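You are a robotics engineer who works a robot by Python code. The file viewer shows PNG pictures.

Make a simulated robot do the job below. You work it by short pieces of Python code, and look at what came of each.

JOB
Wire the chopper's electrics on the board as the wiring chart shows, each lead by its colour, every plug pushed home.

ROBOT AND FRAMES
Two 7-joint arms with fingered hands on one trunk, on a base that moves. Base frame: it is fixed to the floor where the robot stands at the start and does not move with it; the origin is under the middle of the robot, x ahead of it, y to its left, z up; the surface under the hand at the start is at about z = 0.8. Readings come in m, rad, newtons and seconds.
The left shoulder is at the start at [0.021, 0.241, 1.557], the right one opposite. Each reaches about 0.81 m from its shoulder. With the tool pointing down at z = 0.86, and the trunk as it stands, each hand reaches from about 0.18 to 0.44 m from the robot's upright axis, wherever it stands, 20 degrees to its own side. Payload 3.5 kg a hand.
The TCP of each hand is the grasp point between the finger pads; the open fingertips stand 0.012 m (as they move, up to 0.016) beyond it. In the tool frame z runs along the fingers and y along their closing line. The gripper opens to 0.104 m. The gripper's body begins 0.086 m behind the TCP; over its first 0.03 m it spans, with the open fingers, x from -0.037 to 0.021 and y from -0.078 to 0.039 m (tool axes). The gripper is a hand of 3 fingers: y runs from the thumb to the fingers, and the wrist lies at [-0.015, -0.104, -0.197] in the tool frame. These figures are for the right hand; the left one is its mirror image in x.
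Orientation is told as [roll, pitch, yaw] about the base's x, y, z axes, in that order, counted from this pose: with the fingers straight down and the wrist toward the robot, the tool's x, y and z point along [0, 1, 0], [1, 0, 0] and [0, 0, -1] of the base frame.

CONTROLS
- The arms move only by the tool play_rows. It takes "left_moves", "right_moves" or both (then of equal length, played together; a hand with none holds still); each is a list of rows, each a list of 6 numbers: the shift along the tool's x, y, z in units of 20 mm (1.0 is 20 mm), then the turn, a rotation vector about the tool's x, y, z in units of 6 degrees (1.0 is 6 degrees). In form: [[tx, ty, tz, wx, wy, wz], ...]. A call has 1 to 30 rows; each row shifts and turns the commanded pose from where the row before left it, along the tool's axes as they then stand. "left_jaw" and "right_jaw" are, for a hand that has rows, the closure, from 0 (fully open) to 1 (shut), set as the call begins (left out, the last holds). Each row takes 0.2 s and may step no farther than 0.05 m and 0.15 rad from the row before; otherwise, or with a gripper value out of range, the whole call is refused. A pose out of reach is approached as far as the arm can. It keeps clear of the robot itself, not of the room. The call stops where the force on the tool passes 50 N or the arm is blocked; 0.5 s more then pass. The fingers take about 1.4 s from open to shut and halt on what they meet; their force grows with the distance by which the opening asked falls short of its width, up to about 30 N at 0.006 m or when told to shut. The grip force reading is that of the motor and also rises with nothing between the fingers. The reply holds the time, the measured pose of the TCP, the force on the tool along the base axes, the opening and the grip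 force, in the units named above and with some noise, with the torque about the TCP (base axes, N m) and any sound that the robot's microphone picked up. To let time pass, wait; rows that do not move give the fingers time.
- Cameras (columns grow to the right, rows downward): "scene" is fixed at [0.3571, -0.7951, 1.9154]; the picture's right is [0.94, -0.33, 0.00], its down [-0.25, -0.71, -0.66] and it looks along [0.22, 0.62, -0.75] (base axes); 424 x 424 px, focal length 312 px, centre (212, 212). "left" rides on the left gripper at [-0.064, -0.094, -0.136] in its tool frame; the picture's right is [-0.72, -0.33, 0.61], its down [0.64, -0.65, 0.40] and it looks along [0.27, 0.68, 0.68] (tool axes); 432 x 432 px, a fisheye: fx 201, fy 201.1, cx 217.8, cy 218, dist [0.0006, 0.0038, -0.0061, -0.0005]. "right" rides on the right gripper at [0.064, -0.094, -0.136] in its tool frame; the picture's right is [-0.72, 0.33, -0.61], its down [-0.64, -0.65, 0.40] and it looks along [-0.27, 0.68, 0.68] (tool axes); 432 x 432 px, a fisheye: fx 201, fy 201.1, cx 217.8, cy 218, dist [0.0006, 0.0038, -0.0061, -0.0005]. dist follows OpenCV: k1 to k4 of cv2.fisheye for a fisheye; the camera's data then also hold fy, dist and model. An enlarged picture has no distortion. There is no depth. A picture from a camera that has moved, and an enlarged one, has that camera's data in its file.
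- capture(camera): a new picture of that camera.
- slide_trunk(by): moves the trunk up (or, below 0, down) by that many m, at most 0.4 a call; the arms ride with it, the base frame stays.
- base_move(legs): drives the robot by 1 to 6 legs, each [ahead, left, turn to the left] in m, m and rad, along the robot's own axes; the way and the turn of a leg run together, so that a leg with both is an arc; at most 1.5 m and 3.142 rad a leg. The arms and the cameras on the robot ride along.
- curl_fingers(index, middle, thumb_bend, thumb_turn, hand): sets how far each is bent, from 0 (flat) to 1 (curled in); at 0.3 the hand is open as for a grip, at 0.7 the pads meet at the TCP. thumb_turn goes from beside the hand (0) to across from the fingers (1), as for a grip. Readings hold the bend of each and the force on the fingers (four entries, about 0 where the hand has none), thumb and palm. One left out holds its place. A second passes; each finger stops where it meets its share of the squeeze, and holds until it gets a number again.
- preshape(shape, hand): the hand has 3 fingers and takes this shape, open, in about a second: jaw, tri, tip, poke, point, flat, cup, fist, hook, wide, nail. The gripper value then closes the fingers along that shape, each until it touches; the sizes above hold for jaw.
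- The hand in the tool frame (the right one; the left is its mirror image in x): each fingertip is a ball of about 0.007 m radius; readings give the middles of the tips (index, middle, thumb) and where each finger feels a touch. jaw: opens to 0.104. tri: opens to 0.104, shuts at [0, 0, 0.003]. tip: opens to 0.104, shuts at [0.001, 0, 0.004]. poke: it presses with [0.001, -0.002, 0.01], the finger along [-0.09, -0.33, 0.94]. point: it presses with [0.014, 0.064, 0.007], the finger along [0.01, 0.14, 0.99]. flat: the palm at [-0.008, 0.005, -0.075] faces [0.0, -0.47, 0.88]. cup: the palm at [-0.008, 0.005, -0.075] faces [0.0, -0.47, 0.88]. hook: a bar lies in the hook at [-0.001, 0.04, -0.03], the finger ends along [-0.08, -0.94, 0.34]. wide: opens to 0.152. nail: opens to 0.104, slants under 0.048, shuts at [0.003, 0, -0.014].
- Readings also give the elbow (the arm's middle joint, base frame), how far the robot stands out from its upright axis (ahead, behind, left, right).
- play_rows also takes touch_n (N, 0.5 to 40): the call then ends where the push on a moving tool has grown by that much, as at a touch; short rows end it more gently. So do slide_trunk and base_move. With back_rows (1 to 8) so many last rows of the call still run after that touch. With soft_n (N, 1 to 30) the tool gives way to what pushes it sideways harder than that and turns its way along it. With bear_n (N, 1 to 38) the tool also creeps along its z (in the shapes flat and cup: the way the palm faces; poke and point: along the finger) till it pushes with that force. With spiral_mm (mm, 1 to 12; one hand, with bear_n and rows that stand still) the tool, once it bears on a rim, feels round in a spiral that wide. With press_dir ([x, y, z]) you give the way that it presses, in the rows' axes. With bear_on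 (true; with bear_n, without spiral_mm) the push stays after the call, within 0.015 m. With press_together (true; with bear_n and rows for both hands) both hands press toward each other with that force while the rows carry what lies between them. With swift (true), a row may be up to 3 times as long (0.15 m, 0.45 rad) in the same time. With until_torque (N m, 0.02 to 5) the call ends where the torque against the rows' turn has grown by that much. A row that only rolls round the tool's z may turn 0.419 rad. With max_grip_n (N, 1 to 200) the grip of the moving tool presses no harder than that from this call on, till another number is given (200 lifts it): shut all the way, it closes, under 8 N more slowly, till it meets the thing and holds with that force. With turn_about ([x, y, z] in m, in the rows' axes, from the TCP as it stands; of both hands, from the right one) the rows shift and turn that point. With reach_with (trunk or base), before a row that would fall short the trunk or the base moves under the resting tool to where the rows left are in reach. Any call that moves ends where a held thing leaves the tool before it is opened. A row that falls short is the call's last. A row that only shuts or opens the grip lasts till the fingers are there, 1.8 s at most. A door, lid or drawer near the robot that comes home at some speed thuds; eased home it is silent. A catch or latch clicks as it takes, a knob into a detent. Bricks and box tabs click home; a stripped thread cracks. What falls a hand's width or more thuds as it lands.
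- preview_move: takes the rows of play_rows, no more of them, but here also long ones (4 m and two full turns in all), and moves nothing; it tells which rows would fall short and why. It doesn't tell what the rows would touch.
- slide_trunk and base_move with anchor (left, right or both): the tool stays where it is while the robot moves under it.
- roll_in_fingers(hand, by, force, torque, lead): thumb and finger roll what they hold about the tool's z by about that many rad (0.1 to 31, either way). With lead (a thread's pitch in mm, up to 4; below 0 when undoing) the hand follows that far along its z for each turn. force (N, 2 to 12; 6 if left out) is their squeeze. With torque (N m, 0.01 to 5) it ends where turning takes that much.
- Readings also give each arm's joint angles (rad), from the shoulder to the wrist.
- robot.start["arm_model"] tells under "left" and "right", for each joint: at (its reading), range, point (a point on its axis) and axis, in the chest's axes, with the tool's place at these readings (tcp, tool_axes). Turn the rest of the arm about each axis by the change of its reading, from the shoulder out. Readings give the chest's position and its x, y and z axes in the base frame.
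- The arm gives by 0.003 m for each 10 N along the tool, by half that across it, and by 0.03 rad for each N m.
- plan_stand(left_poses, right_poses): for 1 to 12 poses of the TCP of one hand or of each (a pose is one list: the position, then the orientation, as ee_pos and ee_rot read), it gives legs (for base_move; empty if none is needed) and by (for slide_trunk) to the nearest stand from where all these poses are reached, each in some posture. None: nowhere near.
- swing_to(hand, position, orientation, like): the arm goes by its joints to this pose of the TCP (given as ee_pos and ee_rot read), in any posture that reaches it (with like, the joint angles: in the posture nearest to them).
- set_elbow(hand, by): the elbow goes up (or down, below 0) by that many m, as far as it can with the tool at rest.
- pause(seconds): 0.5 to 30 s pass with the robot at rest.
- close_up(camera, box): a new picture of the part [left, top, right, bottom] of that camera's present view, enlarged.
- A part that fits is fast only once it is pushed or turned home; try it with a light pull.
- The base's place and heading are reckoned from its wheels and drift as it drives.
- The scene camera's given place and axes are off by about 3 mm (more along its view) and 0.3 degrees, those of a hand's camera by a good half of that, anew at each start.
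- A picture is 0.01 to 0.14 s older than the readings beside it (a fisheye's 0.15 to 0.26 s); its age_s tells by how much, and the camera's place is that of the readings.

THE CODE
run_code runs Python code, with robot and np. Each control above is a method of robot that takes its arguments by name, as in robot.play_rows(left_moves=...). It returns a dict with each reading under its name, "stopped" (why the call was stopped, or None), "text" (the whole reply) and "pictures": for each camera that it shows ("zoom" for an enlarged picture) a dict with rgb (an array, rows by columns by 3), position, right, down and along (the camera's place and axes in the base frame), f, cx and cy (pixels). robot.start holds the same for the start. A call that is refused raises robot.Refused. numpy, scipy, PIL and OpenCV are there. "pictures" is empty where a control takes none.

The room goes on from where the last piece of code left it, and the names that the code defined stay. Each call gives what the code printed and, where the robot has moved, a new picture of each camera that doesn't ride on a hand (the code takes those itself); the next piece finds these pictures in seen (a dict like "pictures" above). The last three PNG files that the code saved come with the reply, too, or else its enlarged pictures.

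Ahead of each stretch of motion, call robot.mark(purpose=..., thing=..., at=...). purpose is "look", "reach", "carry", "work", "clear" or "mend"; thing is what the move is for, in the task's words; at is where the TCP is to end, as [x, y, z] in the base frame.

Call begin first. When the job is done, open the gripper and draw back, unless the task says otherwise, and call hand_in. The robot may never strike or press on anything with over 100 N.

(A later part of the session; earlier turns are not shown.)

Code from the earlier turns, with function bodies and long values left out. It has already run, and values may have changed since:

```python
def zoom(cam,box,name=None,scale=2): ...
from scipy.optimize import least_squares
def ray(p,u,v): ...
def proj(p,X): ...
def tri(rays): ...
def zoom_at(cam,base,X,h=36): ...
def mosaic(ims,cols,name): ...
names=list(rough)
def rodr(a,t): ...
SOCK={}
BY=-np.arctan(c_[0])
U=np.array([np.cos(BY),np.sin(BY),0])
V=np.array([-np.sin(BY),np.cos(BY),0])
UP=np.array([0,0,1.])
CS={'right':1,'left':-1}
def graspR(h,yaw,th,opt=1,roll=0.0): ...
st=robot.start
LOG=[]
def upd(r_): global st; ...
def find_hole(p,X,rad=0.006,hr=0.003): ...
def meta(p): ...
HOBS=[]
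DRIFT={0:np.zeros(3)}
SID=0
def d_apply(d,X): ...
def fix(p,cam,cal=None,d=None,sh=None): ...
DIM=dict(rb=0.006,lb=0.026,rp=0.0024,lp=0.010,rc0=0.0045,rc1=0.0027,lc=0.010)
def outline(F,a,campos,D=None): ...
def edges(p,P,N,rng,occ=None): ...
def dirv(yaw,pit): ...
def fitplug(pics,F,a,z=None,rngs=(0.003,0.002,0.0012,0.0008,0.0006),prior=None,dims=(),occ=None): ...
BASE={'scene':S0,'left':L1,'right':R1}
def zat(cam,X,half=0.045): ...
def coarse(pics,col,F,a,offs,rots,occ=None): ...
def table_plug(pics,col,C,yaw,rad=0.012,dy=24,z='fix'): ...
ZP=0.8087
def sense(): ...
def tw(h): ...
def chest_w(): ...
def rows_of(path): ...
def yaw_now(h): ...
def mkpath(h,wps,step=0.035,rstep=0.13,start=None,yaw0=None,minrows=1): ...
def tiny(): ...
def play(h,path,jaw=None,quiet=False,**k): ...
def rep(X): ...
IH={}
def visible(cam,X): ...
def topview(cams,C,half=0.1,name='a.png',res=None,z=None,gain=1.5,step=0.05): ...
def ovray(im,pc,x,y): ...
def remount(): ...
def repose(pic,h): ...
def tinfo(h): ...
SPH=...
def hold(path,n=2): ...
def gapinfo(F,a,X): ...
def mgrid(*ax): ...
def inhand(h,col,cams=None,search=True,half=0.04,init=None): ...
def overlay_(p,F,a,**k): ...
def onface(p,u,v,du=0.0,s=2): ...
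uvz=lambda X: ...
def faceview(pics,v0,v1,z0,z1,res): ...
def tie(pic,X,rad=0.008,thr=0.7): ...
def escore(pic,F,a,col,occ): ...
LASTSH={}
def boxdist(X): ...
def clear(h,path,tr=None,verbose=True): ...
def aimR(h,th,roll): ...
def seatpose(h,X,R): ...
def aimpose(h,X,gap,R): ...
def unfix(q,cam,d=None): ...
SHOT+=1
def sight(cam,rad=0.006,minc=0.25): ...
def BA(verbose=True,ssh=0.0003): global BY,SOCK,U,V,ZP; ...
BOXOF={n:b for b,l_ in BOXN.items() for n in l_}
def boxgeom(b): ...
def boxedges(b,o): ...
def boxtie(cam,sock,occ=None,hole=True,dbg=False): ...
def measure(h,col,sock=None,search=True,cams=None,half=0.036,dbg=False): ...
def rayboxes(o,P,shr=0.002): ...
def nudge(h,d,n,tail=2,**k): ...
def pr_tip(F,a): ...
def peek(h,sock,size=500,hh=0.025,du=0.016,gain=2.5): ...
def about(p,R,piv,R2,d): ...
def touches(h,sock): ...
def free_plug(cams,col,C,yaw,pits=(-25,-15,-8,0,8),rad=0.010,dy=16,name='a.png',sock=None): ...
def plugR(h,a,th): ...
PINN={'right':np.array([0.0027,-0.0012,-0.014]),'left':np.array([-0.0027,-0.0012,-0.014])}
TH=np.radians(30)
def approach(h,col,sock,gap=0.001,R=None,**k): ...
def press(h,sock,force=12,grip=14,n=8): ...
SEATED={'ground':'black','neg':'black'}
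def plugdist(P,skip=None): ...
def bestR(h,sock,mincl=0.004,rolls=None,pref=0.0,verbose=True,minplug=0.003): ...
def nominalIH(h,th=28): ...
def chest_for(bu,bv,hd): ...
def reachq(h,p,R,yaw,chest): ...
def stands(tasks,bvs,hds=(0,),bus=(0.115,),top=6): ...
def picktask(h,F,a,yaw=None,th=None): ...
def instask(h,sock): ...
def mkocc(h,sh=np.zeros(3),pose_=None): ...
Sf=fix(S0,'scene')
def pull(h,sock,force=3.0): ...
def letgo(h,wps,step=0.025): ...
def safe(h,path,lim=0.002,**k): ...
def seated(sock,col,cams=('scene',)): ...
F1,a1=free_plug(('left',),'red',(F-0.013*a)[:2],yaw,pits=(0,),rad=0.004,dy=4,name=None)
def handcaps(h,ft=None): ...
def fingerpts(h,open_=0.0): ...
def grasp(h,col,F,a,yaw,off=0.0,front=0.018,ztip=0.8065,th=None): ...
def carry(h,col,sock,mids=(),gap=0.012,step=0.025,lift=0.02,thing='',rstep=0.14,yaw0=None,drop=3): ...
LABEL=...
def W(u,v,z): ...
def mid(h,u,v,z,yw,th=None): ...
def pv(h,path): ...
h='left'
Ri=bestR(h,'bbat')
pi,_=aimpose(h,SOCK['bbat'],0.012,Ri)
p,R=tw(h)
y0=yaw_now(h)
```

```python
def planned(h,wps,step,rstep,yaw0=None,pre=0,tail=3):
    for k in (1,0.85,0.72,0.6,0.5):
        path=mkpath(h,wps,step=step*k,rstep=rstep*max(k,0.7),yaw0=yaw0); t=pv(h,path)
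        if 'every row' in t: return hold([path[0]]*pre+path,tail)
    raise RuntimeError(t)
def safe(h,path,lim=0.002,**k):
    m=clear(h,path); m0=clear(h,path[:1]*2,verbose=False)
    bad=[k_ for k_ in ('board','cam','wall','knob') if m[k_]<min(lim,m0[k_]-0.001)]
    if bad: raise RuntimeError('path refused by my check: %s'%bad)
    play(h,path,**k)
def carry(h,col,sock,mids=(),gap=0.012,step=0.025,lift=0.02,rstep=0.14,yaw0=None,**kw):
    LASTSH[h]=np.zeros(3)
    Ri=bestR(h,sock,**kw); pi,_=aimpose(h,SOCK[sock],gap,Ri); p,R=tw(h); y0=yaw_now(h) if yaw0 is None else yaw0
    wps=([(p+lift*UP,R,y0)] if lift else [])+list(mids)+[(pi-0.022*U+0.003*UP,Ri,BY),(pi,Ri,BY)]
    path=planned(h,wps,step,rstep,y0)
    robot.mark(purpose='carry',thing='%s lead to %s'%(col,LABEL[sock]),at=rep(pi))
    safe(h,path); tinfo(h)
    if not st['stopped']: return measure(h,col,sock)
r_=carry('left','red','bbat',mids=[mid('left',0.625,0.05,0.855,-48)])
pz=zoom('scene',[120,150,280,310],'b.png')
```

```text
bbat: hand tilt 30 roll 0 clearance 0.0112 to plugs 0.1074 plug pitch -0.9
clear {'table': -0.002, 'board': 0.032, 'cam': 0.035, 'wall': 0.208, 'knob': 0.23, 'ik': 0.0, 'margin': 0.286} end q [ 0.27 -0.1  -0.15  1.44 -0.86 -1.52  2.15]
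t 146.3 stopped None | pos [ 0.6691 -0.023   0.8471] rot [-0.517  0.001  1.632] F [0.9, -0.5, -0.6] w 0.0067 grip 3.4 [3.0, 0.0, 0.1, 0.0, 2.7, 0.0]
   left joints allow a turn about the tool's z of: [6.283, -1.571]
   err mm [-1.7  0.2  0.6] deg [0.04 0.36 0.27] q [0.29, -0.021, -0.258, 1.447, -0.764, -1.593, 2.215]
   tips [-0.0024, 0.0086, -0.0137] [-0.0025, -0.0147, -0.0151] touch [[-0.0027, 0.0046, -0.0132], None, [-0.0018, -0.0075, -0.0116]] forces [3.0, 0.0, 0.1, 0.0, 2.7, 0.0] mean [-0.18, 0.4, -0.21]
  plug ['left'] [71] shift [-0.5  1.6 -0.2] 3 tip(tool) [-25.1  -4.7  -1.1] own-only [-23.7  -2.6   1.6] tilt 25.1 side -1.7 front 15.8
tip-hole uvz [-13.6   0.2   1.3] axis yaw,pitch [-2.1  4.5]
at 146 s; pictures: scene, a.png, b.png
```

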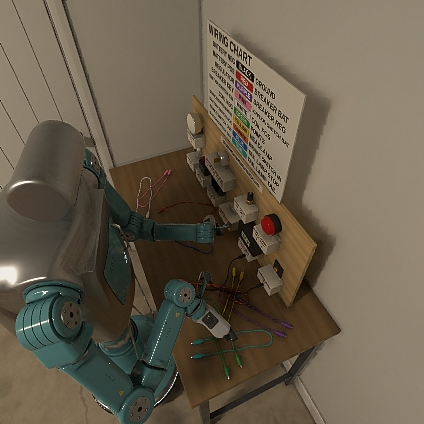

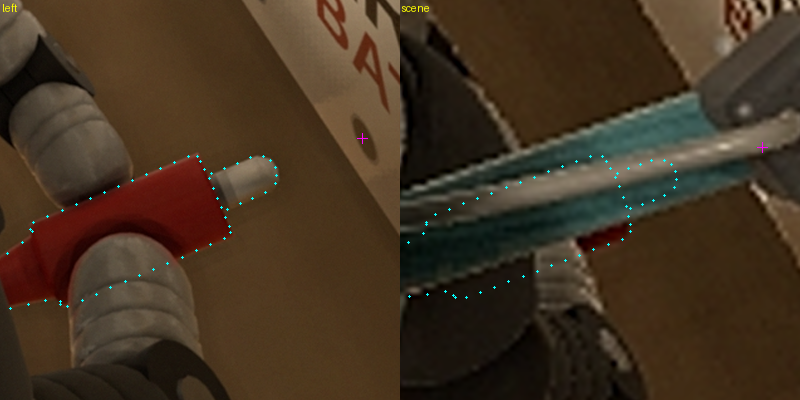

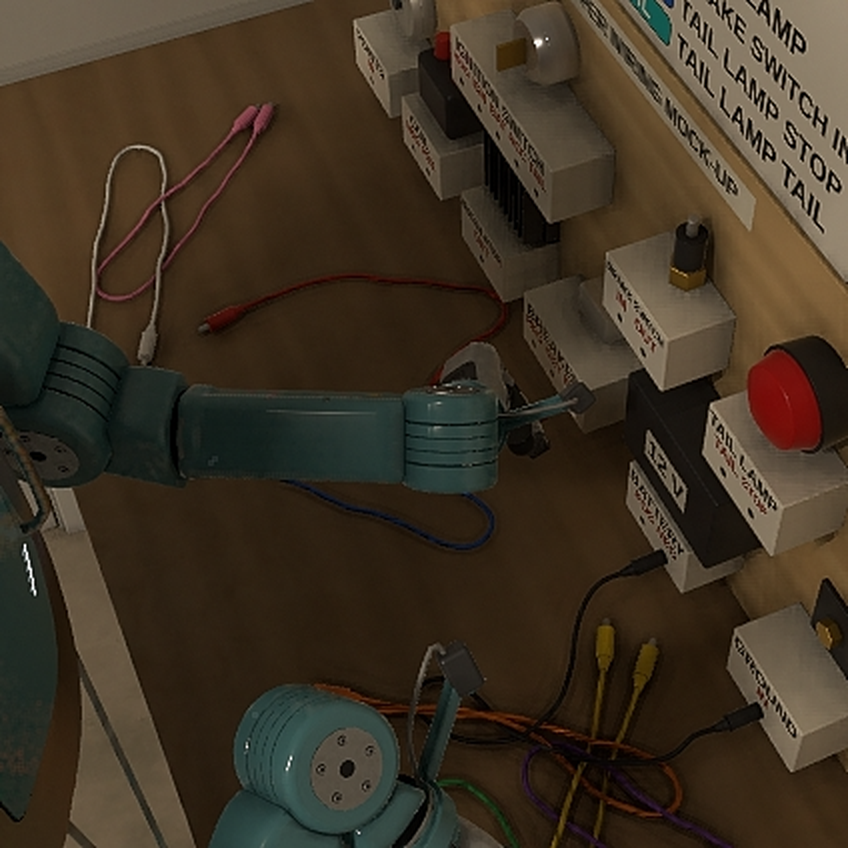

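```python
h='left'; p,R=tw(h); p=p+LASTSH[h]; cc=p+R@(np.array([-0.04,-0.09,-0.15])); ps_=zat('scene',cc,0.07)
ends=[p+R@(np.array(x)*[-1,1,1]*1e-3) for x in ((69,-106,-148),(20,-70,-150),(15,-85,-165),(10,-80,-170))]
im=overlay_(ps_,None,None,c=cc,h=0.06,size=600,extra=ends,gain=2); 
pr_=zat('right',cc,0.07) if visible('right',cc) else None
pc2=tw('right')[0]+tw('right')[1]@np.array([0.04,-0.09,-0.15]); ps2=zat('scene',pc2,0.07); pR,RR=tw('right')
im2=overlay_(ps2,None,None,c=pc2,h=0.06,size=600,extra=[pR+RR@(np.array(x)*1e-3) for x in ((69,-106,-148),(20,-70,-150),(15,-85,-165),(10,-80,-170))],gain=2)
mosaic([im,im2],2,'a.png')
```

```text
at 146 s; pictures: a.png
```

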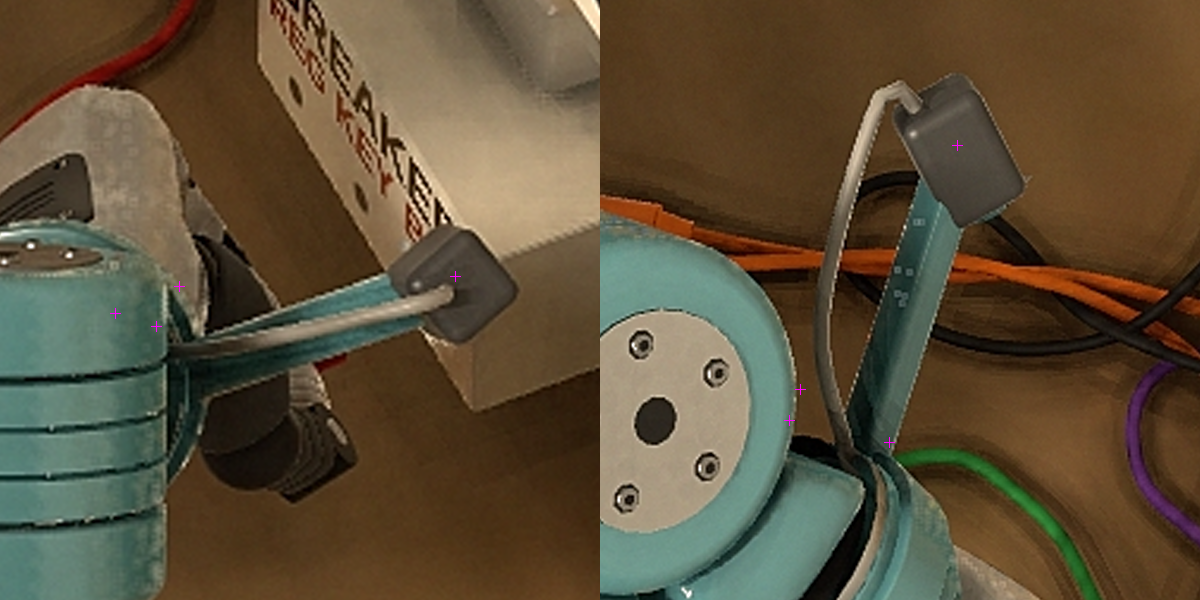

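```python
def toolray(h,o,d,sh=0):
    p,R=tw(h); m=np.array([CS[h],1,1]); return R.T@(o-p-sh)*m,R.T@d*m
STK,e=tri([toolray('left',*ovray(im,ps_,200,372)),toolray('right',*ovray(im2,ps2,270,450))]); print(STK,e)
_hc=handcaps
def handcaps(h,ft=None):
    c=_hc(h,ft); c[-1]=(c[-1][0],STK*[CS[h],1,1],0.0065); c[-2]=(c[-2][0],c[-2][1],0.0145); return c
def scenevis(h,sock,R,gap):
    p,_=aimpose(h,SOCK[sock],gap,R); F=p+R@IH[h][0]; a=R@IH[h][1]; P,N,T=outline(F,a,Sf['position']); k=((P-F)@a>-0.004)
    return float((~mkocc(h,pose_=(p,R))(Sf,P[k]+0)&~rayboxes(Sf['position'],P[k],0)).mean())
def bestR(h,sock,mincl=0.004,rolls=None,pref=0.0,verbose=True,minplug=0.003):
    X=SOCK[sock]; at=IH[h][1]; th0=np.degrees(np.arctan2(at[2],abs(at[0]))); C=[]; FP=fingerpts(h); SP=SPH*[CS[h],1,1,1]
    for ro in (rolls if rolls is not None else np.arange(-40,41,2)):
        for th in np.arange(np.round(th0),max(th0+5,40),1.0):
            R=aimR(h,np.radians(th),np.radians(ro)*CS[h]); p,_=seatpose(h,X,R)
            cp=min((plugdist(p+du*U+FP[:,:3]@R.T,sock)-FP[:,3]).min() for du in (0,-0.01))
            if cp<minplug: break
            cl=min(boxdist(p+0.003*U+R@s[:3])-s[3] for s in SP[[1,2,5,6,-1]])
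            if cl>=mincl:
                C.append([abs(np.degrees((R@at)[2]))+0.15*abs(ro-pref),R,th,ro,cl,cp,min(scenevis(h,sock,R,0.012),scenevis(h,sock,R,0.001))]); break
    vis={c[3]:c[6] for c in C}
    for c in C: c[0]+=6*(1-np.mean([vis.get(c[3]+d,c[6]) for d in (-2,0,2)]))
    best=min(C,key=lambda c:c[0]); ROLL_[h]=best[3]
    if verbose: print('  %s: hand tilt %.0f roll %.0f clearance %.4f to plugs %.4f plug pitch %.1f scene sees %.2f'%(sock,best[2],best[3],best[4],min(best[5],1),np.degrees((best[1]@at)[2]),best[6]))
    return best[1]
ROLL_={}
def approach(h,col,sock,gap=0.001,R=None,**k):
    k.setdefault('pref',ROLL_.get(h,0))
    Ri=bestR(h,sock,**k) if R is None else R; pi,_=aimpose(h,SOCK[sock],gap,Ri); a=Ri@IH[h][1]
    safe(h,planned(h,[(pi-0.003*a,Ri,BY),(pi,Ri,BY)],0.005,0.07,BY)); tinfo(h)
    return measure(h,col,sock,search=False)
IH['left']=(np.array([-0.0245,-0.0036,0.0002])-0.0095*np.array([-0.893,-0.02,0.45]),np.array([-0.893,-0.02,0.45]))
F,a=approach('left','red','bbat',gap=0.0015)
```

```text
[ 0.0133 -0.078  -0.1353] [0.0017788948178105804, 0.0017788948178105945]
  bbat: hand tilt 27 roll -8 clearance 0.0046 to plugs 0.1012 plug pitch 0.1 scene sees 1.00
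clear {'table': 0.052, 'board': 0.023, 'cam': 0.017, 'wall': 0.54, 'knob': 0.452, 'ik': 0.0, 'margin': 0.261} end q [ 0.38 -0.14 -0.16  1.25 -0.98 -1.59  2.17]
t 148.0 stopped None | pos [ 0.681  -0.0235  0.8472] rot [-0.472 -0.138  1.661] F [-0.8, -0.5, -0.2] w 0.0067 grip 2.8 [2.9, 0.0, 0.0, 0.1, 2.7, 0.0]
   left joints allow a turn about the tool's z of: [3.142, -1.571]
   err mm [ 1.1 -1.6 -1.2] deg [-0.08  0.09  0.05] q [0.419, -0.019, -0.346, 1.243, -0.796, -1.688, 2.257]
   tips [-0.0024, 0.0086, -0.0137] [-0.0025, -0.0147, -0.0151] touch [[-0.0028, 0.0042, -0.013], None, [-0.0016, -0.0078, -0.0113]] forces [2.9, 0.0, 0.0, 0.1, 2.7, 0.0] mean [0.02, 0.24, -0.31]
  plug ['left'] [67] shift [-0.5  0.7  2. ] 1 tip(tool) [-24.7  -3.8  -0.1] own-only [-24.7  -3.8  -0.1] tilt 24.8 side -1.2 front 15.9
tip-hole uvz [-0.5 -2.8  1.4] axis yaw,pitch [-0.3  1.9]
at 148 s; pictures: scene, a.png
```

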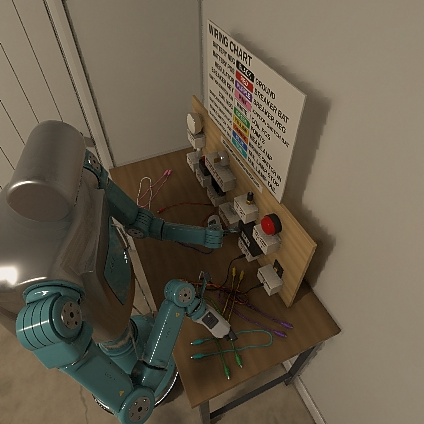

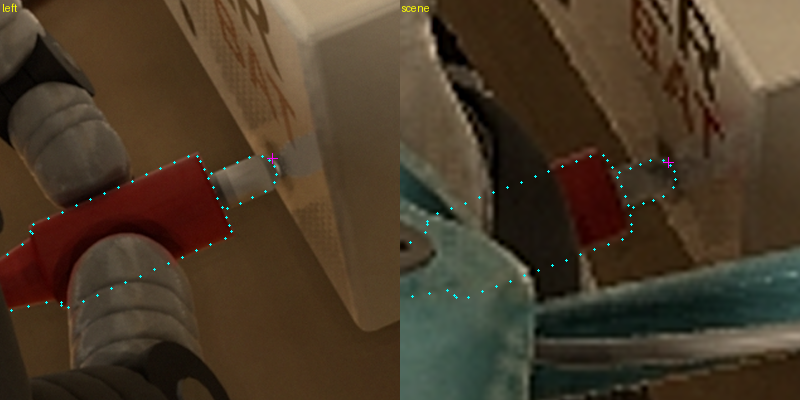

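```python
def sight(cam,rad=0.006,minc=0.25,thr=0.87):
    b=fix(BASE[cam],cam); out=[]; E=[]; occ=mkocc(cam)
    for nm in names:
        X=SOCK[nm]; uv=proj(b,X); w=X-b['position']
        if nm in SEATED or np.hypot(*(uv-218))>190 or (w@U)/np.linalg.norm(w)<minc or occ(b,X[None])[0]: continue
        p0=zoom_at(cam,b,X); p=fix(p0,cam); f=find_hole(p,X,rad=rad)
        if f and f[2]>thr:
            o,d=ray(p,f[0],f[1]); E.append((X-o)-((X-o)@d)*d); out.append((cam,SID,SHOT,nm,meta(p0),f[0],f[1]))
    return out,np.array(E)
def boxtie(cam,sock,occ=None,hole=True,dbg=False,mean=None,sig=0.0012,log=False):
    global SHOT
    b=BOXOF[sock]; X=SOCK[sock]; pc=zat(cam,X+0.012*UP+0.005*U,0.06); mean=np.zeros(3) if mean is None else mean; sh=mean.copy(); pos0=pc['position'].copy(); hs_=[]
    if hole:
        SHOT+=1; o_,E=sight(cam,rad=0.007,minc=0.13,thr=0.84); o_=[o for o,e in zip(o_,E) if np.linalg.norm(e-mean)<0.004]
        hs_=[(SOCK[o[3]],ray(fix(o[4],cam),o[5],o[6])[1]) for o in o_]
        if log: HOBS.extend(o_)
    for rg in (0.003,0.002,0.001,0.0008):
        pc['position']=pos0+sh; P,N,T=boxedges(b,pc['position'])
        uv,n2,w,sc=edges(pc,P,N,rg,occ=lambda p_,P_:rayboxes(p_['position'],P_)|(occ(p_,P_) if occ else False))
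        w=w*np.array([1.0 if t[2]=='s' else 0.3 for t in T]); cnt={t:max(4,((T==t)&(w>0.1)).sum()) for t in set(T)}; w=w/np.array([cnt[t] for t in T])
        def f(s):
            q=dict(meta(pc)); q['position']=pos0+s
            o=[((proj(q,P)-uv)*n2).sum(1)/sc/0.0005,]
            o[0]=np.sign(o[0])*np.sqrt(np.log1p(o[0]**2))*np.sqrt(w)
            for Xh,d in hs_: o.append(np.cross(Xh-pos0-s,d)/(0.0002+0.001*np.linalg.norm(Xh-X)))
            return np.concatenate(o+[(s-mean)/sig])
        sh=least_squares(f,sh,x_scale=0.001).x
    return sh,len(hs_)
def measure(h,col,sock=None,search=True,cams=None,half=0.036,keep=None):
    p,R=tw(h); other='left' if h=='right' else 'right'; Ft,at=IH[h]; F=p+R@Ft; a=R@at; cen=F-0.003*a
    keep=(not search) if keep is None else keep
    X=SOCK[sock] if sock else None
    sh,nh=(boxtie(h,sock,mkocc(h),mean=LASTSH[h],sig=0.0005) if keep else boxtie(h,sock,mkocc(h),log=True)) if sock else (np.zeros(3),0)
    own=zat(h,cen,half); own['position']=own['position']+sh
    LASTSH[h]=sh; p=p+sh; F=F+sh; occ0=mkocc(h,sh); occ=lambda p_,P_: occ0(p_,P_)|rayboxes(p_['position'],P_,0.0)
    ft=np.array(st[h+'_fingertips']); tc=st.get(h+'_touch'); m_=(ft[0]+ft[2])/2+[0,0,0.002]
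    if sock and tc and tc[0] and tc[2]: m_[1]=(m_[1]+(tc[0][1]+tc[2][1])/2)/2
    mid=p+R@(m_+[0,YOFF[h],0])
    def prior(F,a):
        e=(mid-F); e=e-(e@a)*a
        return np.r_[(e@R[:,1])/0.0005,(e@np.cross(a,R[:,1]))/0.003,(a@R[:,1])/0.08]
    RG=(0.0015,0.001,0.0006,0.0006)
    if search:
        s=(mid-F)@a; cands=[]
        for dp in np.radians([-24,-12,0,12]):
            best=(-9,)
            for dy in np.radians(np.arange(-15,16,3)):
                a2=rodr(np.cross(a,R[:,1]),dy)@rodr(R[:,1],-dp*CS[h])@a; F2=mid-s*a2; up=np.cross(a2,R[:,1])
                offs=mgrid(np.arange(-0.006,0.0061,0.001),np.arange(-0.004,0.0041,0.001))@np.array([a2,up])
                F3,a3,sc=coarse([own],col,F2,a2,offs,[a2],occ0)
                if sc>best[0]: best=(sc,F3,a3)
            F3,a3,inl,D=fitplug([own],best[1],best[2],rngs=RG,prior=prior,occ=occ)
            cands.append((escore(own,F3,a3,col,occ)-0.5*(prior(F3,a3)**2).sum(),F3,a3))
        F,a=max(cands,key=lambda c:c[0])[1:]
    F,a,inl,D=fitplug([own],F,a,rngs=RG,prior=prior,occ=occ)
    F1,a1=F,a; allp=[(h,own)]; pics=[own]; used=[h]; o=own['position']; sec=[]
    for c in (cams if cams is not None else ('scene',other)):
        if not visible(c,F): continue
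        pc=zat(c,cen,half)
        if sock and c!='scene':
            pc,s2=tie(pc,X,rad=0.005,thr=0.8)
            if s2 is None: pc['position']=pc['position']+boxtie(c,sock,occ0)[0]
        allp.append((c,pc)); w1=(F-o)/np.linalg.norm(F-o); w2=(F-pc['position'])/np.linalg.norm(F-pc['position'])
        if w1@w2<0.93: sec.append((c,pc))
    if sec:
        B=F-0.026*a; wf=(F-o)/np.linalg.norm(F-o); wb=(B-o)/np.linalg.norm(B-o); T=[]
        for df in np.arange(-0.007,0.0071,0.0007):
            for db in np.arange(-0.006,0.0061,0.002):
                F2=F+df*wf; a2=F2-(B+db*wb); a2/=np.linalg.norm(a2)
                T.append(([escore(pc,F2,a2,col,occ) for c,pc in sec],F2,a2,0.2*(prior(F2,a2)**2).sum()))
        Sx=np.array([t[0] for t in T]); good=(Sx.max(0)>14)&(Sx.max(0)>1.5*np.median(Sx,0))
        if good.any():
            j=(Sx[:,good].sum(1)-np.array([t[3] for t in T])).argmax(); F,a=T[j][1:3]
            for g,(c,pc) in zip(good,sec):
                if g: pics.append(pc); used.append(c)
            F,a,inl,D=fitplug(pics,F,a,rngs=(0.001,0.0007,0.0005,0.0005),prior=prior,occ=occ)
    IH[h]=(R.T@(F-p),R.T@a); tip=F+DIM['lp']*a; e=F-mid; e=e-(e@a)*a
    print('  plug',used,[round(escore(q_,F,a,col,occ)) for q_ in pics],'shift',np.round(sh*1e3,1),nh,'tip(tool)',np.round(R.T@(tip-p)*1e3,1),'own-only',np.round(R.T@(F1+DIM['lp']*a1-p)*1e3,1),'tilt %.1f side %.1f'%(np.degrees(np.arctan2(IH[h][1][2],abs(IH[h][1][0]))),np.degrees(np.arcsin(IH[h][1][1]))),'front %.1f'%((F-mid)@a*1e3),'off y %.1f out %.1f'%(e@R[:,1]*1e3,e@R[:,2]*1e3+2),'F z %.4f'%F[2])
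    if sock: gapinfo(F,a,X)
    mosaic([overlay_(q_,F,a,h=0.028,size=360,label=c,c=F-0.002*a,extra=[X] if sock else [],gain=1.6) for c,q_ in allp],len(allp),'a.png')
    return F,a
YOFF={'left':-0.0008,'right':0.0}
LASTSH['left']=np.array([-0.0005,0.0016,-0.0002])
F,a=measure('left','red','bbat',search=False)
```

```text
plug ['left'] [68] shift [-0.4  1.6 -0.1] 0 tip(tool) [-24.7  -3.8  -0.2] own-only [-24.7  -3.8  -0.2] tilt 24.8 side -1.2 front 15.9 off y -0.0 out 3.6 F z 0.8582
tip-hole uvz [-0.3 -1.8 -0.7] axis yaw,pitch [-0.3  1.9]
at 148 s; pictures: a.png
```

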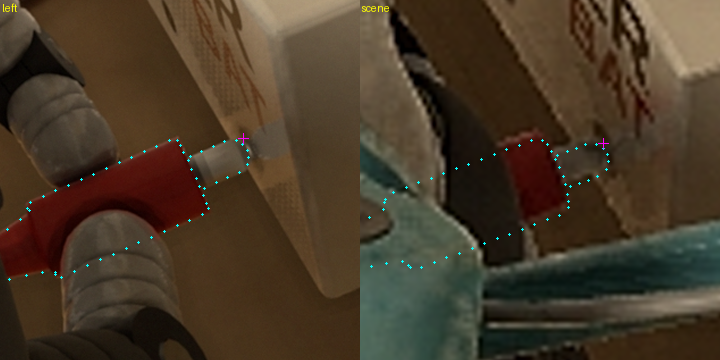

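```python
def depth(h,col,sock,name='a.png'):
    """gap between barrel and face, from the hand's own camera"""
    X=SOCK[sock]; p,R=tw(h); sh,_=boxtie(h,sock,mkocc(h),hole=False,mean=LASTSH[h],sig=0.0004); LASTSH[h]=sh
    pc=zat(h,X-0.016*U,0.035); pc['position']=pc['position']+sh; occ=mkocc(h,sh); best=(-9,)
    w=X-pc['position']; n=np.cross(w,U); n/=np.linalg.norm(n)
    for g in np.arange(-0.001,0.0125,0.0005):
        for dl in np.arange(-0.002,0.0021,0.001):
            for an in (-0.1,-0.05,0,0.05,0.1):
                a=U+an*n; a/=np.linalg.norm(a); F=X+dl*n-g*a
                s=escore(pc,F,a,col,lambda p_,P_: occ(p_,P_)|((P_-F)@a>0.0002))
                if s>best[0]: best=(s,g,dl,an,F,a)
    ft=np.array(st[h+'_fingertips']); pin=uvz(p+sh+R@(ft[0]+ft[2])/2)-uvz(X)
    print('  gap %.1f mm, aside %.1f, angle %.0f, score %.0f | pinch uvz'%(best[1]*1e3,best[2]*1e3,np.degrees(best[3]),best[0]),np.round(pin*1e3,1))
    if name: mosaic([overlay_(pc,best[4],best[5],c=X-0.016*U,h=0.028,size=360,gain=1.9,extra=[X]),overlay_(zat('scene',X-0.016*U),X,U,c=X-0.016*U,h=0.028,size=360,gain=1.9)],2,name)
    return best[1]
def push(h,force,grip,n,soft=1.0):
    p,R=tw(h); upd(robot.play_rows(**{h+'_moves':[[0]*6]*n,h+'_jaw':1.0},bear_n=force,press_dir=[float(x) for x in R.T@U],soft_n=soft,max_grip_n=grip)); sense()
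    M=np.array([U,V,UP]); heard=[l_ for l_ in st['text'].split('\n') if 'heard' in l_]
    print('  push %g N: moved uvz'%force,np.round(M@(tw(h)[0]-p)*1e3,1),'F',np.round(M@st[h+'_ft_force'],1),'mean',np.round(M@st[h+'_mean force'],1),'grip',st[h+'_finger_force'],'touch',st.get(h+'_touch'),heard,st['stopped'])
    return any('snap' in x for x in heard)
def shiftby(h,d,**k):
    p,R=tw(h); play(h,[(p,R),(p+d,R),(p+d,R)],quiet=True,**k); print('  shifted',np.round(np.array([U,V,UP])@(tw(h)[0]-p)*1e3,1),'of',np.round(np.array([U,V,UP])@d*1e3,1))
robot.mark(purpose='work',thing='red plug into BREAKER BAT',at=rep(tw('left')[0]+0.01*U))
shiftby('left',0.0014*V+0.0006*UP); push('left',5,12,4); depth('left','red','bbat')
```

```text
shifted [-0.   1.3  0.8] of [-0.   1.4  0.6]
  push 5 N: moved uvz [4.4 1.1 0.3] F [-4.   0.5  0.3] mean [-1.4 -0.1 -0.2] grip 11.8 touch [[-0.0018, 0.0034, -0.0109], None, [-0.003, -0.0077, -0.0107]] [] None
  gap 6.5 mm, aside 0.0, angle 0, score 57 | pinch uvz [-22.6   1.2   3.4]
at 150 s; pictures: scene, a.png
```

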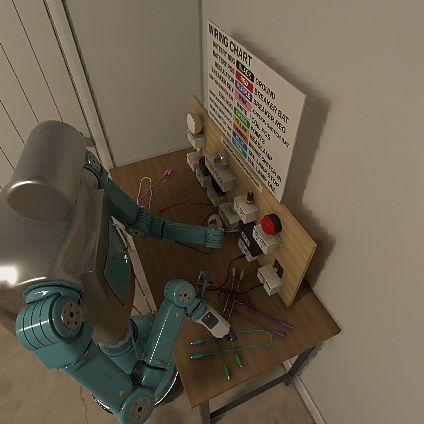

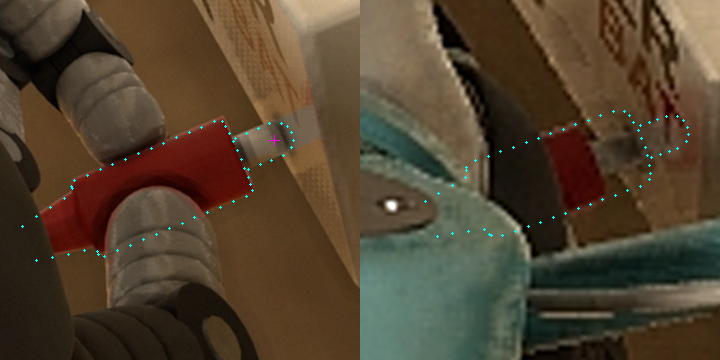

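```python
ok=push('left',18,24,4); depth('left','red','bbat')
```

```text
push 18 N: moved uvz [ 3.9  0.4 -1.5] F [-13.4  -1.2  -1.4] mean [-8.8 -1.  -0.6] grip 23.9 touch [[-0.0037, 0.0035, -0.0115], None, [-0.0029, -0.0075, -0.0113]] [] None
  gap 4.5 mm, aside -1.0, angle -3, score 53 | pinch uvz [-20.    2.7   1.8]
at 151 s; pictures: scene, a.png
```

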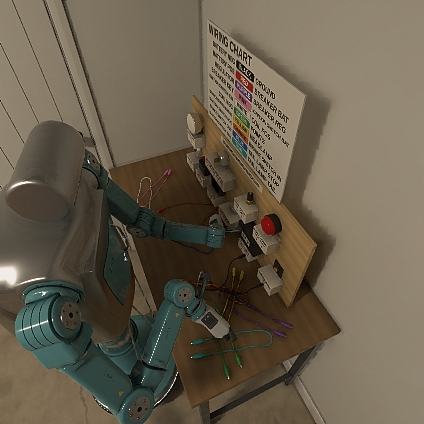

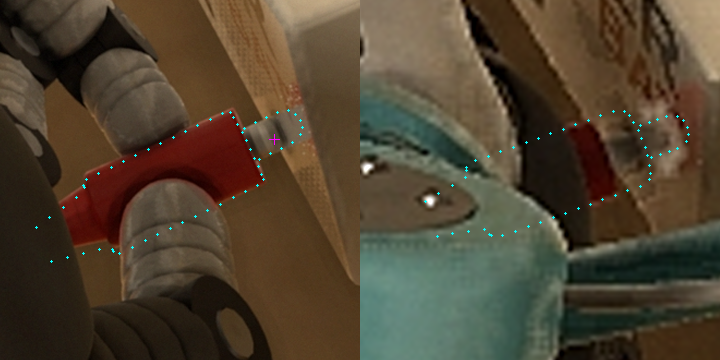

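```python
ok=push('left',22,26,5); depth('left','red','bbat')
```

```text
push 22 N: moved uvz [ 1.9 -1.1 -0.4] F [-19.8   0.   -0.2] mean [-17.7  -0.3  -0.3] grip 26.3 touch [[-0.0017, 0.0048, -0.0115], None, [-0.0021, -0.0069, -0.0112]] [] None
  gap 4.5 mm, aside 0.0, angle 0, score 53 | pinch uvz [-19.1   1.6   1.5]
at 152 s; pictures: scene, a.png
```

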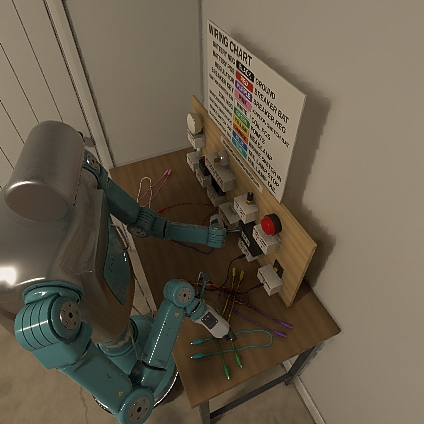

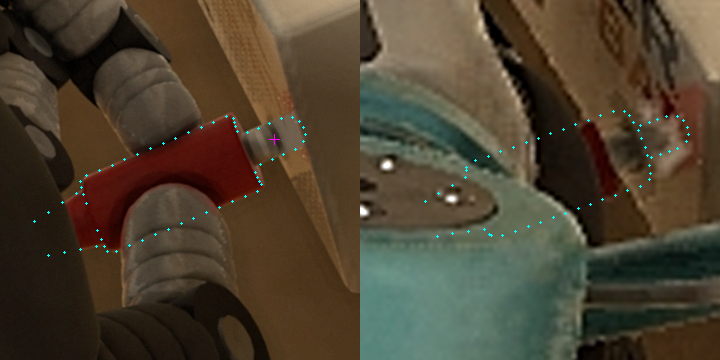

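```python
print(st['left_wrist_torque'],st['left_finger forces']); touches('left','bbat')
def pushrows(h,force,grip,shifts,soft=None):
    p,R=tw(h); rows=[[float(x) for x in R.T@d/0.02]+[0,0,0] for d in shifts]; kw=dict(soft_n=soft) if soft else {}
    upd(robot.play_rows(**{h+'_moves':rows,h+'_jaw':1.0},bear_n=force,press_dir=[float(x) for x in R.T@U],max_grip_n=grip,**kw)); sense()
    M=np.array([U,V,UP]); heard=[l_ for l_ in st['text'].split('\n') if 'heard' in l_]
    print('  push %g N: moved uvz'%force,np.round(M@(tw(h)[0]-p)*1e3,1),'F',np.round(M@st[h+'_ft_force'],1),'mean',np.round(M@np.array(st.get(h+'_mean force') or [0,0,0]),1),'grip',st[h+'_finger_force'],'touch',st.get(h+'_touch'),heard,st['stopped'])
    return any('snap' in x for x in heard)
Z3=np.zeros(3)
ok=pushrows('left',14,22,[Z3,0.0008*UP-0.0005*V,0.0008*UP-0.0005*V,Z3,Z3]); depth('left','red','bbat'); touches('left','bbat')
```

```text
[0.0, -0.23, -0.04] [27.7, 0.1, 0.0, 0.0, 26.2, 0.1]
   touch uvz [[-16.4, 8.2, -0.3], [-15.7, -3.3, -2.0]] F uvz [-17.7  -0.3  -0.3] torque [0.0, -0.23, -0.04]
  push 14 N: moved uvz [0.3 0.7 0.7] F [-14.3   3.   -2.1] mean [-14.4   2.2  -2.2] grip 21.6 touch [[-0.0035, 0.0053, -0.0111], None, [-0.0019, -0.0064, -0.0114]] [] None
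  gap 4.5 mm, aside 0.0, angle 3, score 53 | pinch uvz [-17.8   2.8   2.2]
   touch uvz [[-14.6, 9.6, 1.1], [-15.8, -2.0, -1.0]] F uvz [-14.4   2.2  -2.2] torque [-0.05, -0.13, 0.0]
at 153 s; pictures: scene, a.png
```

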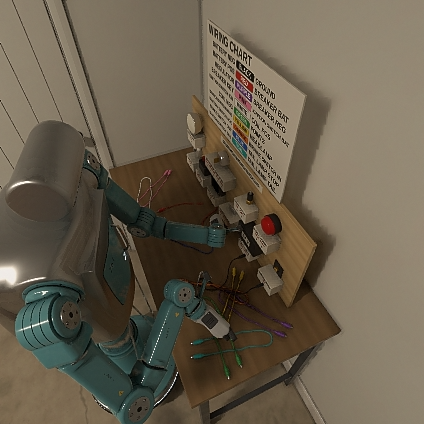

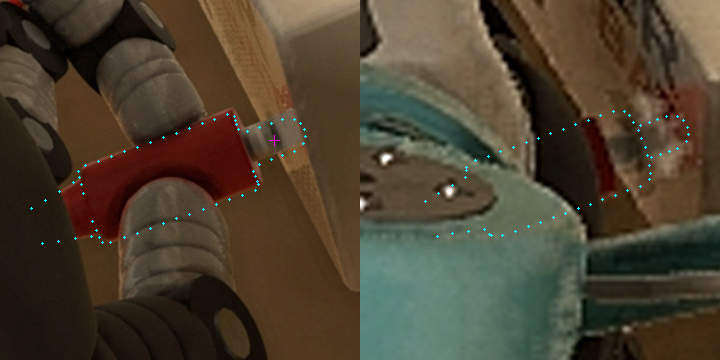

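```python
def moment(h,sock,r_,p):
    Fv=np.array(r_[h+'_ft_force']); M=np.array(r_[h+'_wrist_torque'])+np.cross(p-SOCK[sock],Fv); B=np.array([U,V,UP]); return np.round(B@Fv,1),np.round(B@M*1e3)
p=tw('left')[0]+LASTSH['left']
for k,dp in ((-1,Z3),(-2,-W(0.0003,0.0007,0.0007)),(-3,-W(0.0022,-0.0004,0.0003))): print(LOG[k]['time'],moment('left','bbat',LOG[k],p+dp),LOG[k]['left_wrist_torque'])
for r_ in LOG:
    if 124<r_['time']<127: print(r_['time'],moment('right','neg',r_,d_apply(DRIFT[1],np.array(r_['right_ee_pos']))-0.0015*UP))
    if 104<r_['time']<108: print(r_['time'],moment('right','ground',r_,d_apply(DRIFT[1],np.array(r_['right_ee_pos']))-0.0015*UP))
tiny()
```

```text
153.2 (array([-14.3,   3. ,  -2.1]), array([-39.,   5.,  47.])) [-0.05, -0.13, 0.0]
152.1 (array([-19.8,   0. ,  -0.2]), array([-19.,  -2.,  63.])) [0.0, -0.23, -0.04]
150.9 (array([-13.4,  -1.2,  -1.4]), array([-33.,  -9.,  52.])) [0.0, -0.14, -0.05]
104.7 (array([-4.2, -0.4,  2. ]), array([ -1.,  70., -41.]))
105.9 (array([-4.9, -1.1, -0.7]), array([21., 27., 18.]))
107.7 (array([-16.9,  -2. ,  -0.4]), array([ 39.,  -5., -61.]))
125.2 (array([-9. , -0. ,  0.1]), array([-10.,   6.,  -1.]))
126.4 (array([-8.7, -0.2, -1.4]), array([27., 30., 11.]))
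at 153 s; pictures: t.png
```

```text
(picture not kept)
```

```python
push('left',1.5,3,4); touches('left','bbat'); print(moment('left','bbat',st,tw('left')[0]+LASTSH['left']))
ok=push('left',26,30,6); depth('left','red','bbat'); print(moment('left','bbat',st,tw('left')[0]+LASTSH['left']))
```

```text
push 1.5 N: moved uvz [-1.8 -1.6  1.5] F [-4.2  1.1 -0.6] mean [-6.   0.8 -0.5] grip 3.3 touch [[-0.0029, 0.0037, -0.0111], None, [-0.0015, -0.0072, -0.0125]] [] None
   touch uvz [[-16.9, 6.4, 2.2], [-18.5, -4.5, 1.2]] F uvz [-6.   0.8 -0.5] torque [0.02, -0.03, 0.04]
(array([-4.2,  1.1, -0.6]), array([26., -0., 42.]))
  push 26 N: moved uvz [ 5.4  0.1 -2.6] F [-22.3   1.1   1.7] mean [-16.9  -0.1  -0. ] grip 30.2 touch [[-0.0015, 0.0051, -0.0115], None, [-0.0012, -0.0062, -0.0108]] [] None
  gap 3.5 mm, aside 1.0, angle 0, score 49 | pinch uvz [-15.2   1.9   0.8]
(array([-22.3,   1.1,   1.7]), array([-7., 53., 79.]))
at 156 s; pictures: scene, a.png
```

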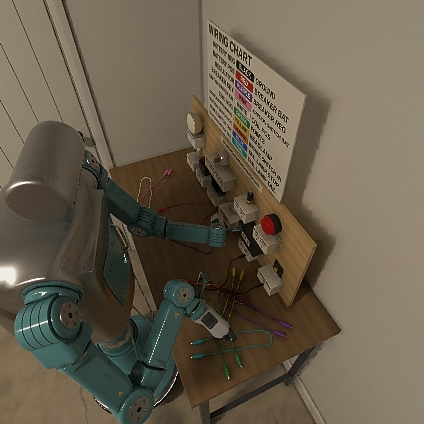

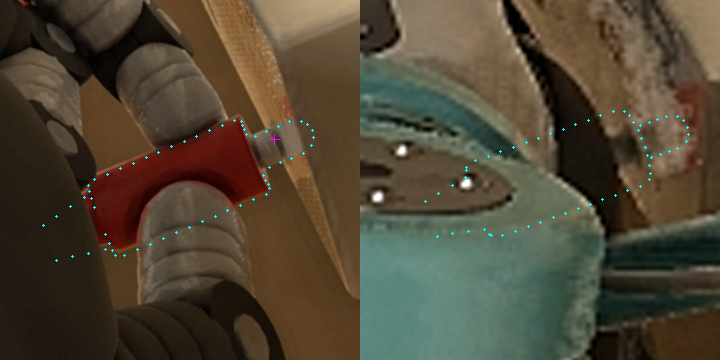

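```python
push('left',2,8,5); touches('left','bbat'); depth('left','red','bbat',name='b.png')
ok=pushrows('left',24,28,[Z3,0.0007*UP-0.0004*V,0.0007*UP-0.0004*V,0.0007*UP-0.0003*V,0.0004*UP,Z3,Z3]); depth('left','red','bbat'); touches('left','bbat'); print(moment('left','bbat',st,tw('left')[0]+LASTSH['left']))
```

```text
push 2 N: moved uvz [-1.5  0.2  2. ] F [-4.2 -0.2  0.1] mean [-8.6  0.1 -0.3] grip 8.7 touch [[-0.0029, 0.0042, -0.0109], None, [-0.0004, -0.0067, -0.013]] [] None
   touch uvz [[-13.0, 7.2, 1.5], [-16.0, -3.7, 0.7]] F uvz [-8.6  0.1 -0.3] torque [0.0, -0.03, 0.0]
  gap 3.5 mm, aside 0.0, angle 0, score 51 | pinch uvz [-15.2   0.9   3.1]
  push 24 N: moved uvz [ 5.5 -0.8  0.6] F [-20.2   0.2  -2.4] mean [-16.9   0.2  -2.2] grip 28.0 touch [[-0.0029, 0.0052, -0.0099], None, [-0.0008, -0.007, -0.0112]] ['heard: snap'] None
  gap 0.5 mm, aside 0.0, angle 3, score 47 | pinch uvz [-10.7   0.7   3.9]
   touch uvz [[-7.1, 7.6, 1.4], [-9.4, -4.6, 0.0]] F uvz [-16.9   0.2  -2.2] torque [0.02, -0.17, 0.01]
(array([-20.2,   0.2,  -2.4]), array([-1.,  5., 86.]))
at 159 s; pictures: scene, b.png, a.png
```

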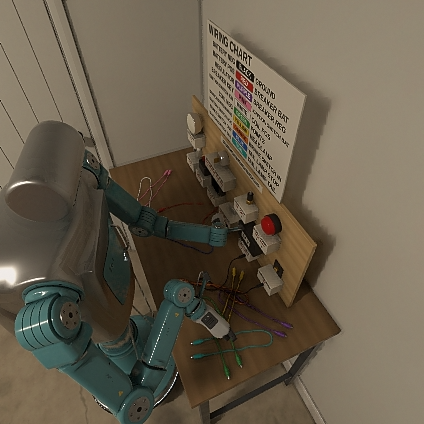

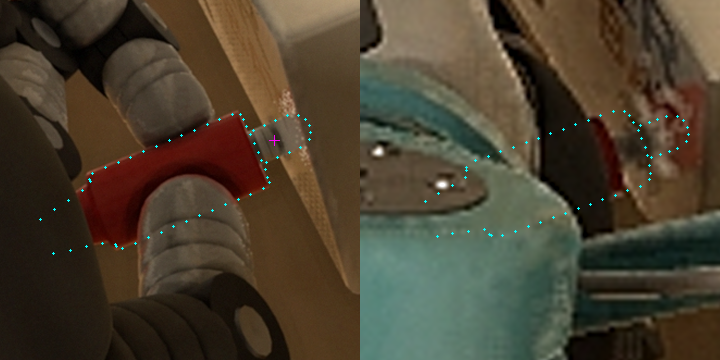

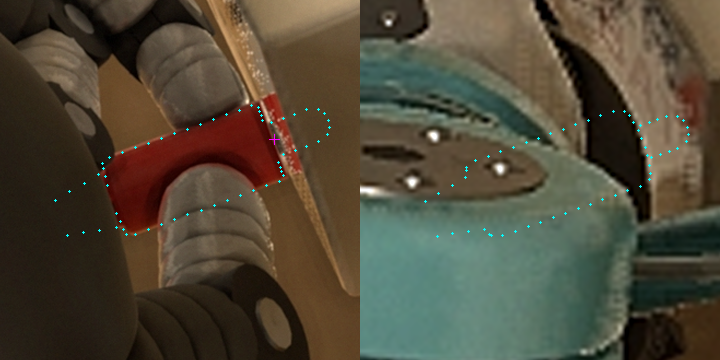

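```python
def pull(h,sock,col,force=2.0):
    p0,R=tw(h); robot.mark(purpose='work',thing='light pull on the %s plug'%col,at=rep(p0-0.002*U))
    upd(robot.play_rows(**{h+'_moves':[[0]*6]*4,h+'_jaw':1.0},bear_n=force,press_dir=[float(x) for x in -R.T@U],max_grip_n=8)); sense()
    print('  pull: F',np.round(np.array(st[h+'_ft_force'])@U,1),'moved mm',np.round((tw(h)[0]-p0)@U*1e3,1),[l_ for l_ in st['text'].split('\n') if 'heard' in l_],st['stopped']); SEATED[sock]=col
pull('left','bbat','red'); depth('left','red','bbat',name=None)
topview(['scene'],[0.48,0.25],0.2)
```

```text
pull: F 4.9 moved mm -5.6 [] None
  gap 1.5 mm, aside 0.0, angle 3, score 50 | pinch uvz [-14.   -1.    6.8]
at 160 s; pictures: scene, a.png
```

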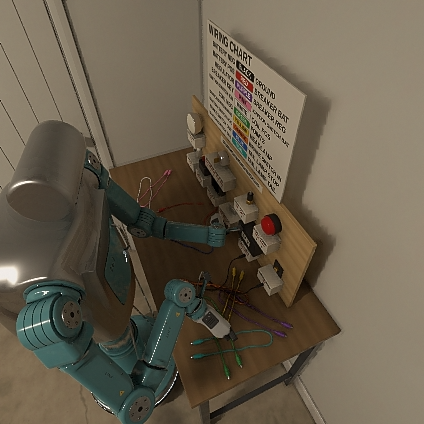

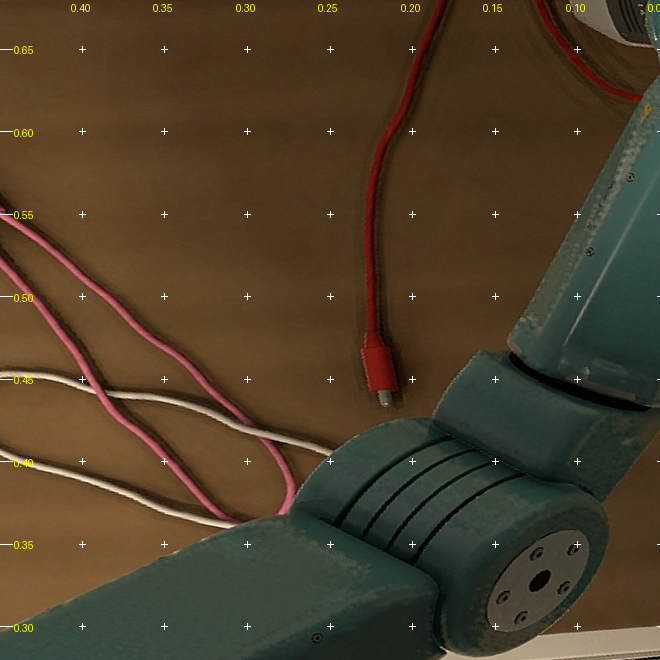

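```python
def lying(cams,col,C,yaw,rad=0.008,dy=12,name=None):
    """plug flat on the table"""
    pics=[zat(c,np.r_[C[:2],ZP]) for c in cams]
    F,a,q=table_plug(pics,col,np.array(C[:2]),yaw,rad=rad,dy=dy); y=np.arctan2(a[1],a[0]); y=yaw+(y-yaw+np.pi)%(2*np.pi)-np.pi
    print('  lying',col,cams,q,'F',F,'yaw %.1f'%np.degrees(y))
    if name: mosaic([overlay_(p_,F,a,size=360,h=0.045,gain=1.8) for p_ in pics],len(pics),name)
    return F,dirv(y,0),y
def release_wps(h):
    p,R=tw(h); up=R@np.array([0,0,-1.0]); up=up-(up@U)*U; up/=np.linalg.norm(up)
    return [(p+0.004*up-0.009*U,R,BY),(p+0.022*up-0.026*U,R,BY)]
def goto_pick(h,col,F,a,yaw,mids=(),release=False,hover=0.02,jaw=0.79,step=0.035,th=None,off=0.0,yaw0=None):
    _,pg,Rg,_=picktask(h,F,a,yaw,th); pg=pg+off*Rg[:,1]
    wps=(release_wps(h) if release else [])+list(mids)+[(pg+(hover+0.03)*UP,Rg,yaw),(pg+hover*UP,Rg,yaw)]
    path=planned(h,wps,step,0.145,BY if release else yaw0,pre=1 if release else 0)
    robot.mark(purpose='reach',thing='%s lead'%col,at=rep(pg)); safe(h,path,jaw=jaw)
F,a,yaw=lying(('scene',),'red',[0.457,0.22],np.radians(-172))
print(reachq('left',*picktask('left',F,a,yaw)[1:],chest_w())[:2])
goto_pick('left','red',F,a,yaw,mids=[mid('left',0.56,0.07,0.92,-80,np.radians(25))],release=True)
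ims=seated('bbat','red'); ims[0].save('b.png')
F,a,yaw=lying(('left',),'red',F-0.013*a,yaw,rad=0.005,dy=8,name='a.png')
```

```text
lying red ('scene',) (0.79, [0.97]) F [0.4439 0.216  0.8061] yaw -168.8
(np.float64(0.13581294198359214), array([ 0.4447,  0.9646, -0.8358,  0.6249,  2.056 , -1.5372, -1.7684]))
clear {'table': 0.017, 'board': 0.009, 'cam': 0.007, 'wall': 0.224, 'knob': 0.168, 'ik': 0.0, 'margin': 0.253} end q [ 0.28  0.97 -0.48  0.79  1.86 -1.61 -1.65]
t 167.9 stopped None | pos [0.4562 0.2138 0.8093] rot [-0.522  0.002 -1.385] F [-0.1, -0.2, -0.7] w 0.0217 grip 0.1 [0.0, 0.0, 0.1, 0.1, 0.0, 0.1]
   left joints allow a turn about the tool's z of: [0.349, -4.363]
   err mm [-3.5 -1.7 -3.3] deg [ 0.17 -0.19 -0.2 ] q [0.248, 0.949, -0.401, 0.798, 1.794, -1.618, -1.648]
  gap mm bbat [('scene', -0.5, 60)]
  lying red ('left',) (0.7, [0.81]) F [0.4435 0.2152 0.8061] yaw -167.1
at 168 s; pictures: scene, b.png, a.png
```

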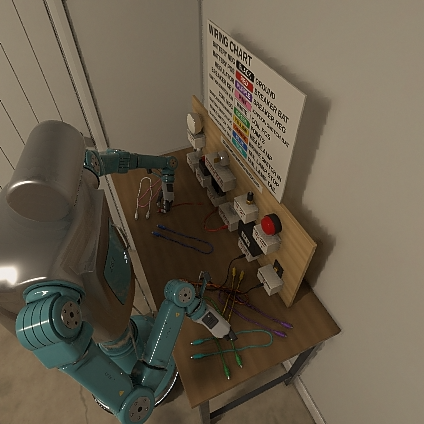

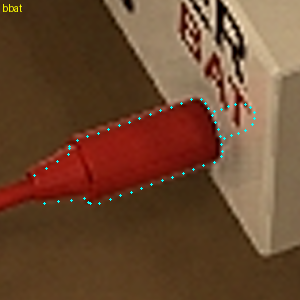

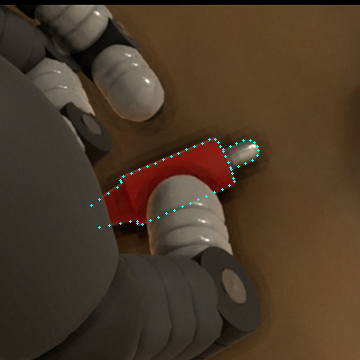

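```python
F,a=grasp('left','red',F,a,yaw,front=0.019)
r_=carry('left','red','pos',mids=[mid('left',0.52,0.06,0.86,-100),mid('left',0.61,-0.11,0.875,-35)],step=0.03)
pz=zoom('scene',[130,170,300,340],'b.png',1)
```

```text
down: err [1.  2.2 2.2] F [0.9, 0.0, -0.4] [0.1, 0.0, 0.1, 0.0, 0.1, 0.1] tips z [0.8079, 0.8095]
   tips [-0.0045, 0.0085, -0.0126] [-0.0031, -0.0136, -0.0148] touch [[-0.0032, 0.0051, -0.0131], None, [-0.0033, -0.0079, -0.0123]] forces [4.9, 0.0, 0.0, 0.0, 6.2, 0.1] mean [-0.34, 0.34, 4.05]
  closed: w 0.0067 tips z [0.8087, 0.8098]
  plug ['left'] [83] shift [0. 0. 0.] 0 tip(tool) [-28.2  -5.2   2.7] own-only [-28.2  -5.2   2.7] tilt 31.6 side -3.0 front 18.8 off y -0.4 out 1.6 F z 0.8075
  pos: hand tilt 32 roll 24 clearance 0.0150 to plugs 0.0035 plug pitch 1.6 scene sees 1.00
clear {'table': 0.0, 'board': 0.039, 'cam': 0.047, 'wall': 0.221, 'knob': 0.174, 'ik': 0.0, 'margin': 0.203} end q [ 0.34 -0.19 -0.26  1.4  -0.59 -1.5   2.45]
t 180.0 stopped None | pos [ 0.6741 -0.1543  0.8408] rot [-0.553  0.418  1.682] F [-0.3, 0.0, 0.1] w 0.0061 grip 4.6 [4.6, 0.1, 0.0, 0.0, 4.4, 0.1]
   left joints allow a turn about the tool's z of: [4.189, -1.047]
   err mm [-1.8  0.2 -4.7] deg [ 0.16  0.33 -0.13] q [0.401, -0.031, -0.475, 1.381, -0.387, -1.576, 2.611]
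   tips [-0.0045, 0.0085, -0.0126] [-0.0031, -0.0136, -0.0148] touch [[-0.001, 0.0039, -0.0087], None, [-0.0017, -0.0083, -0.0104]] forces [4.6, 0.1, 0.0, 0.0, 4.4, 0.1] mean [-0.12, -0.14, -0.02]
  plug ['left'] [85] shift [-1.   2.   0.4] 4 tip(tool) [-28.1  -4.7   3.6] own-only [-28.1  -4.7   3.6] tilt 25.0 side -3.2 front 19.0 off y 0.1 out 5.3 F z 0.8523
tip-hole uvz [-14.1   2.4  -5.8] axis yaw,pitch [2.3 7.4]
at 180 s; pictures: scene, a.png, b.png
```

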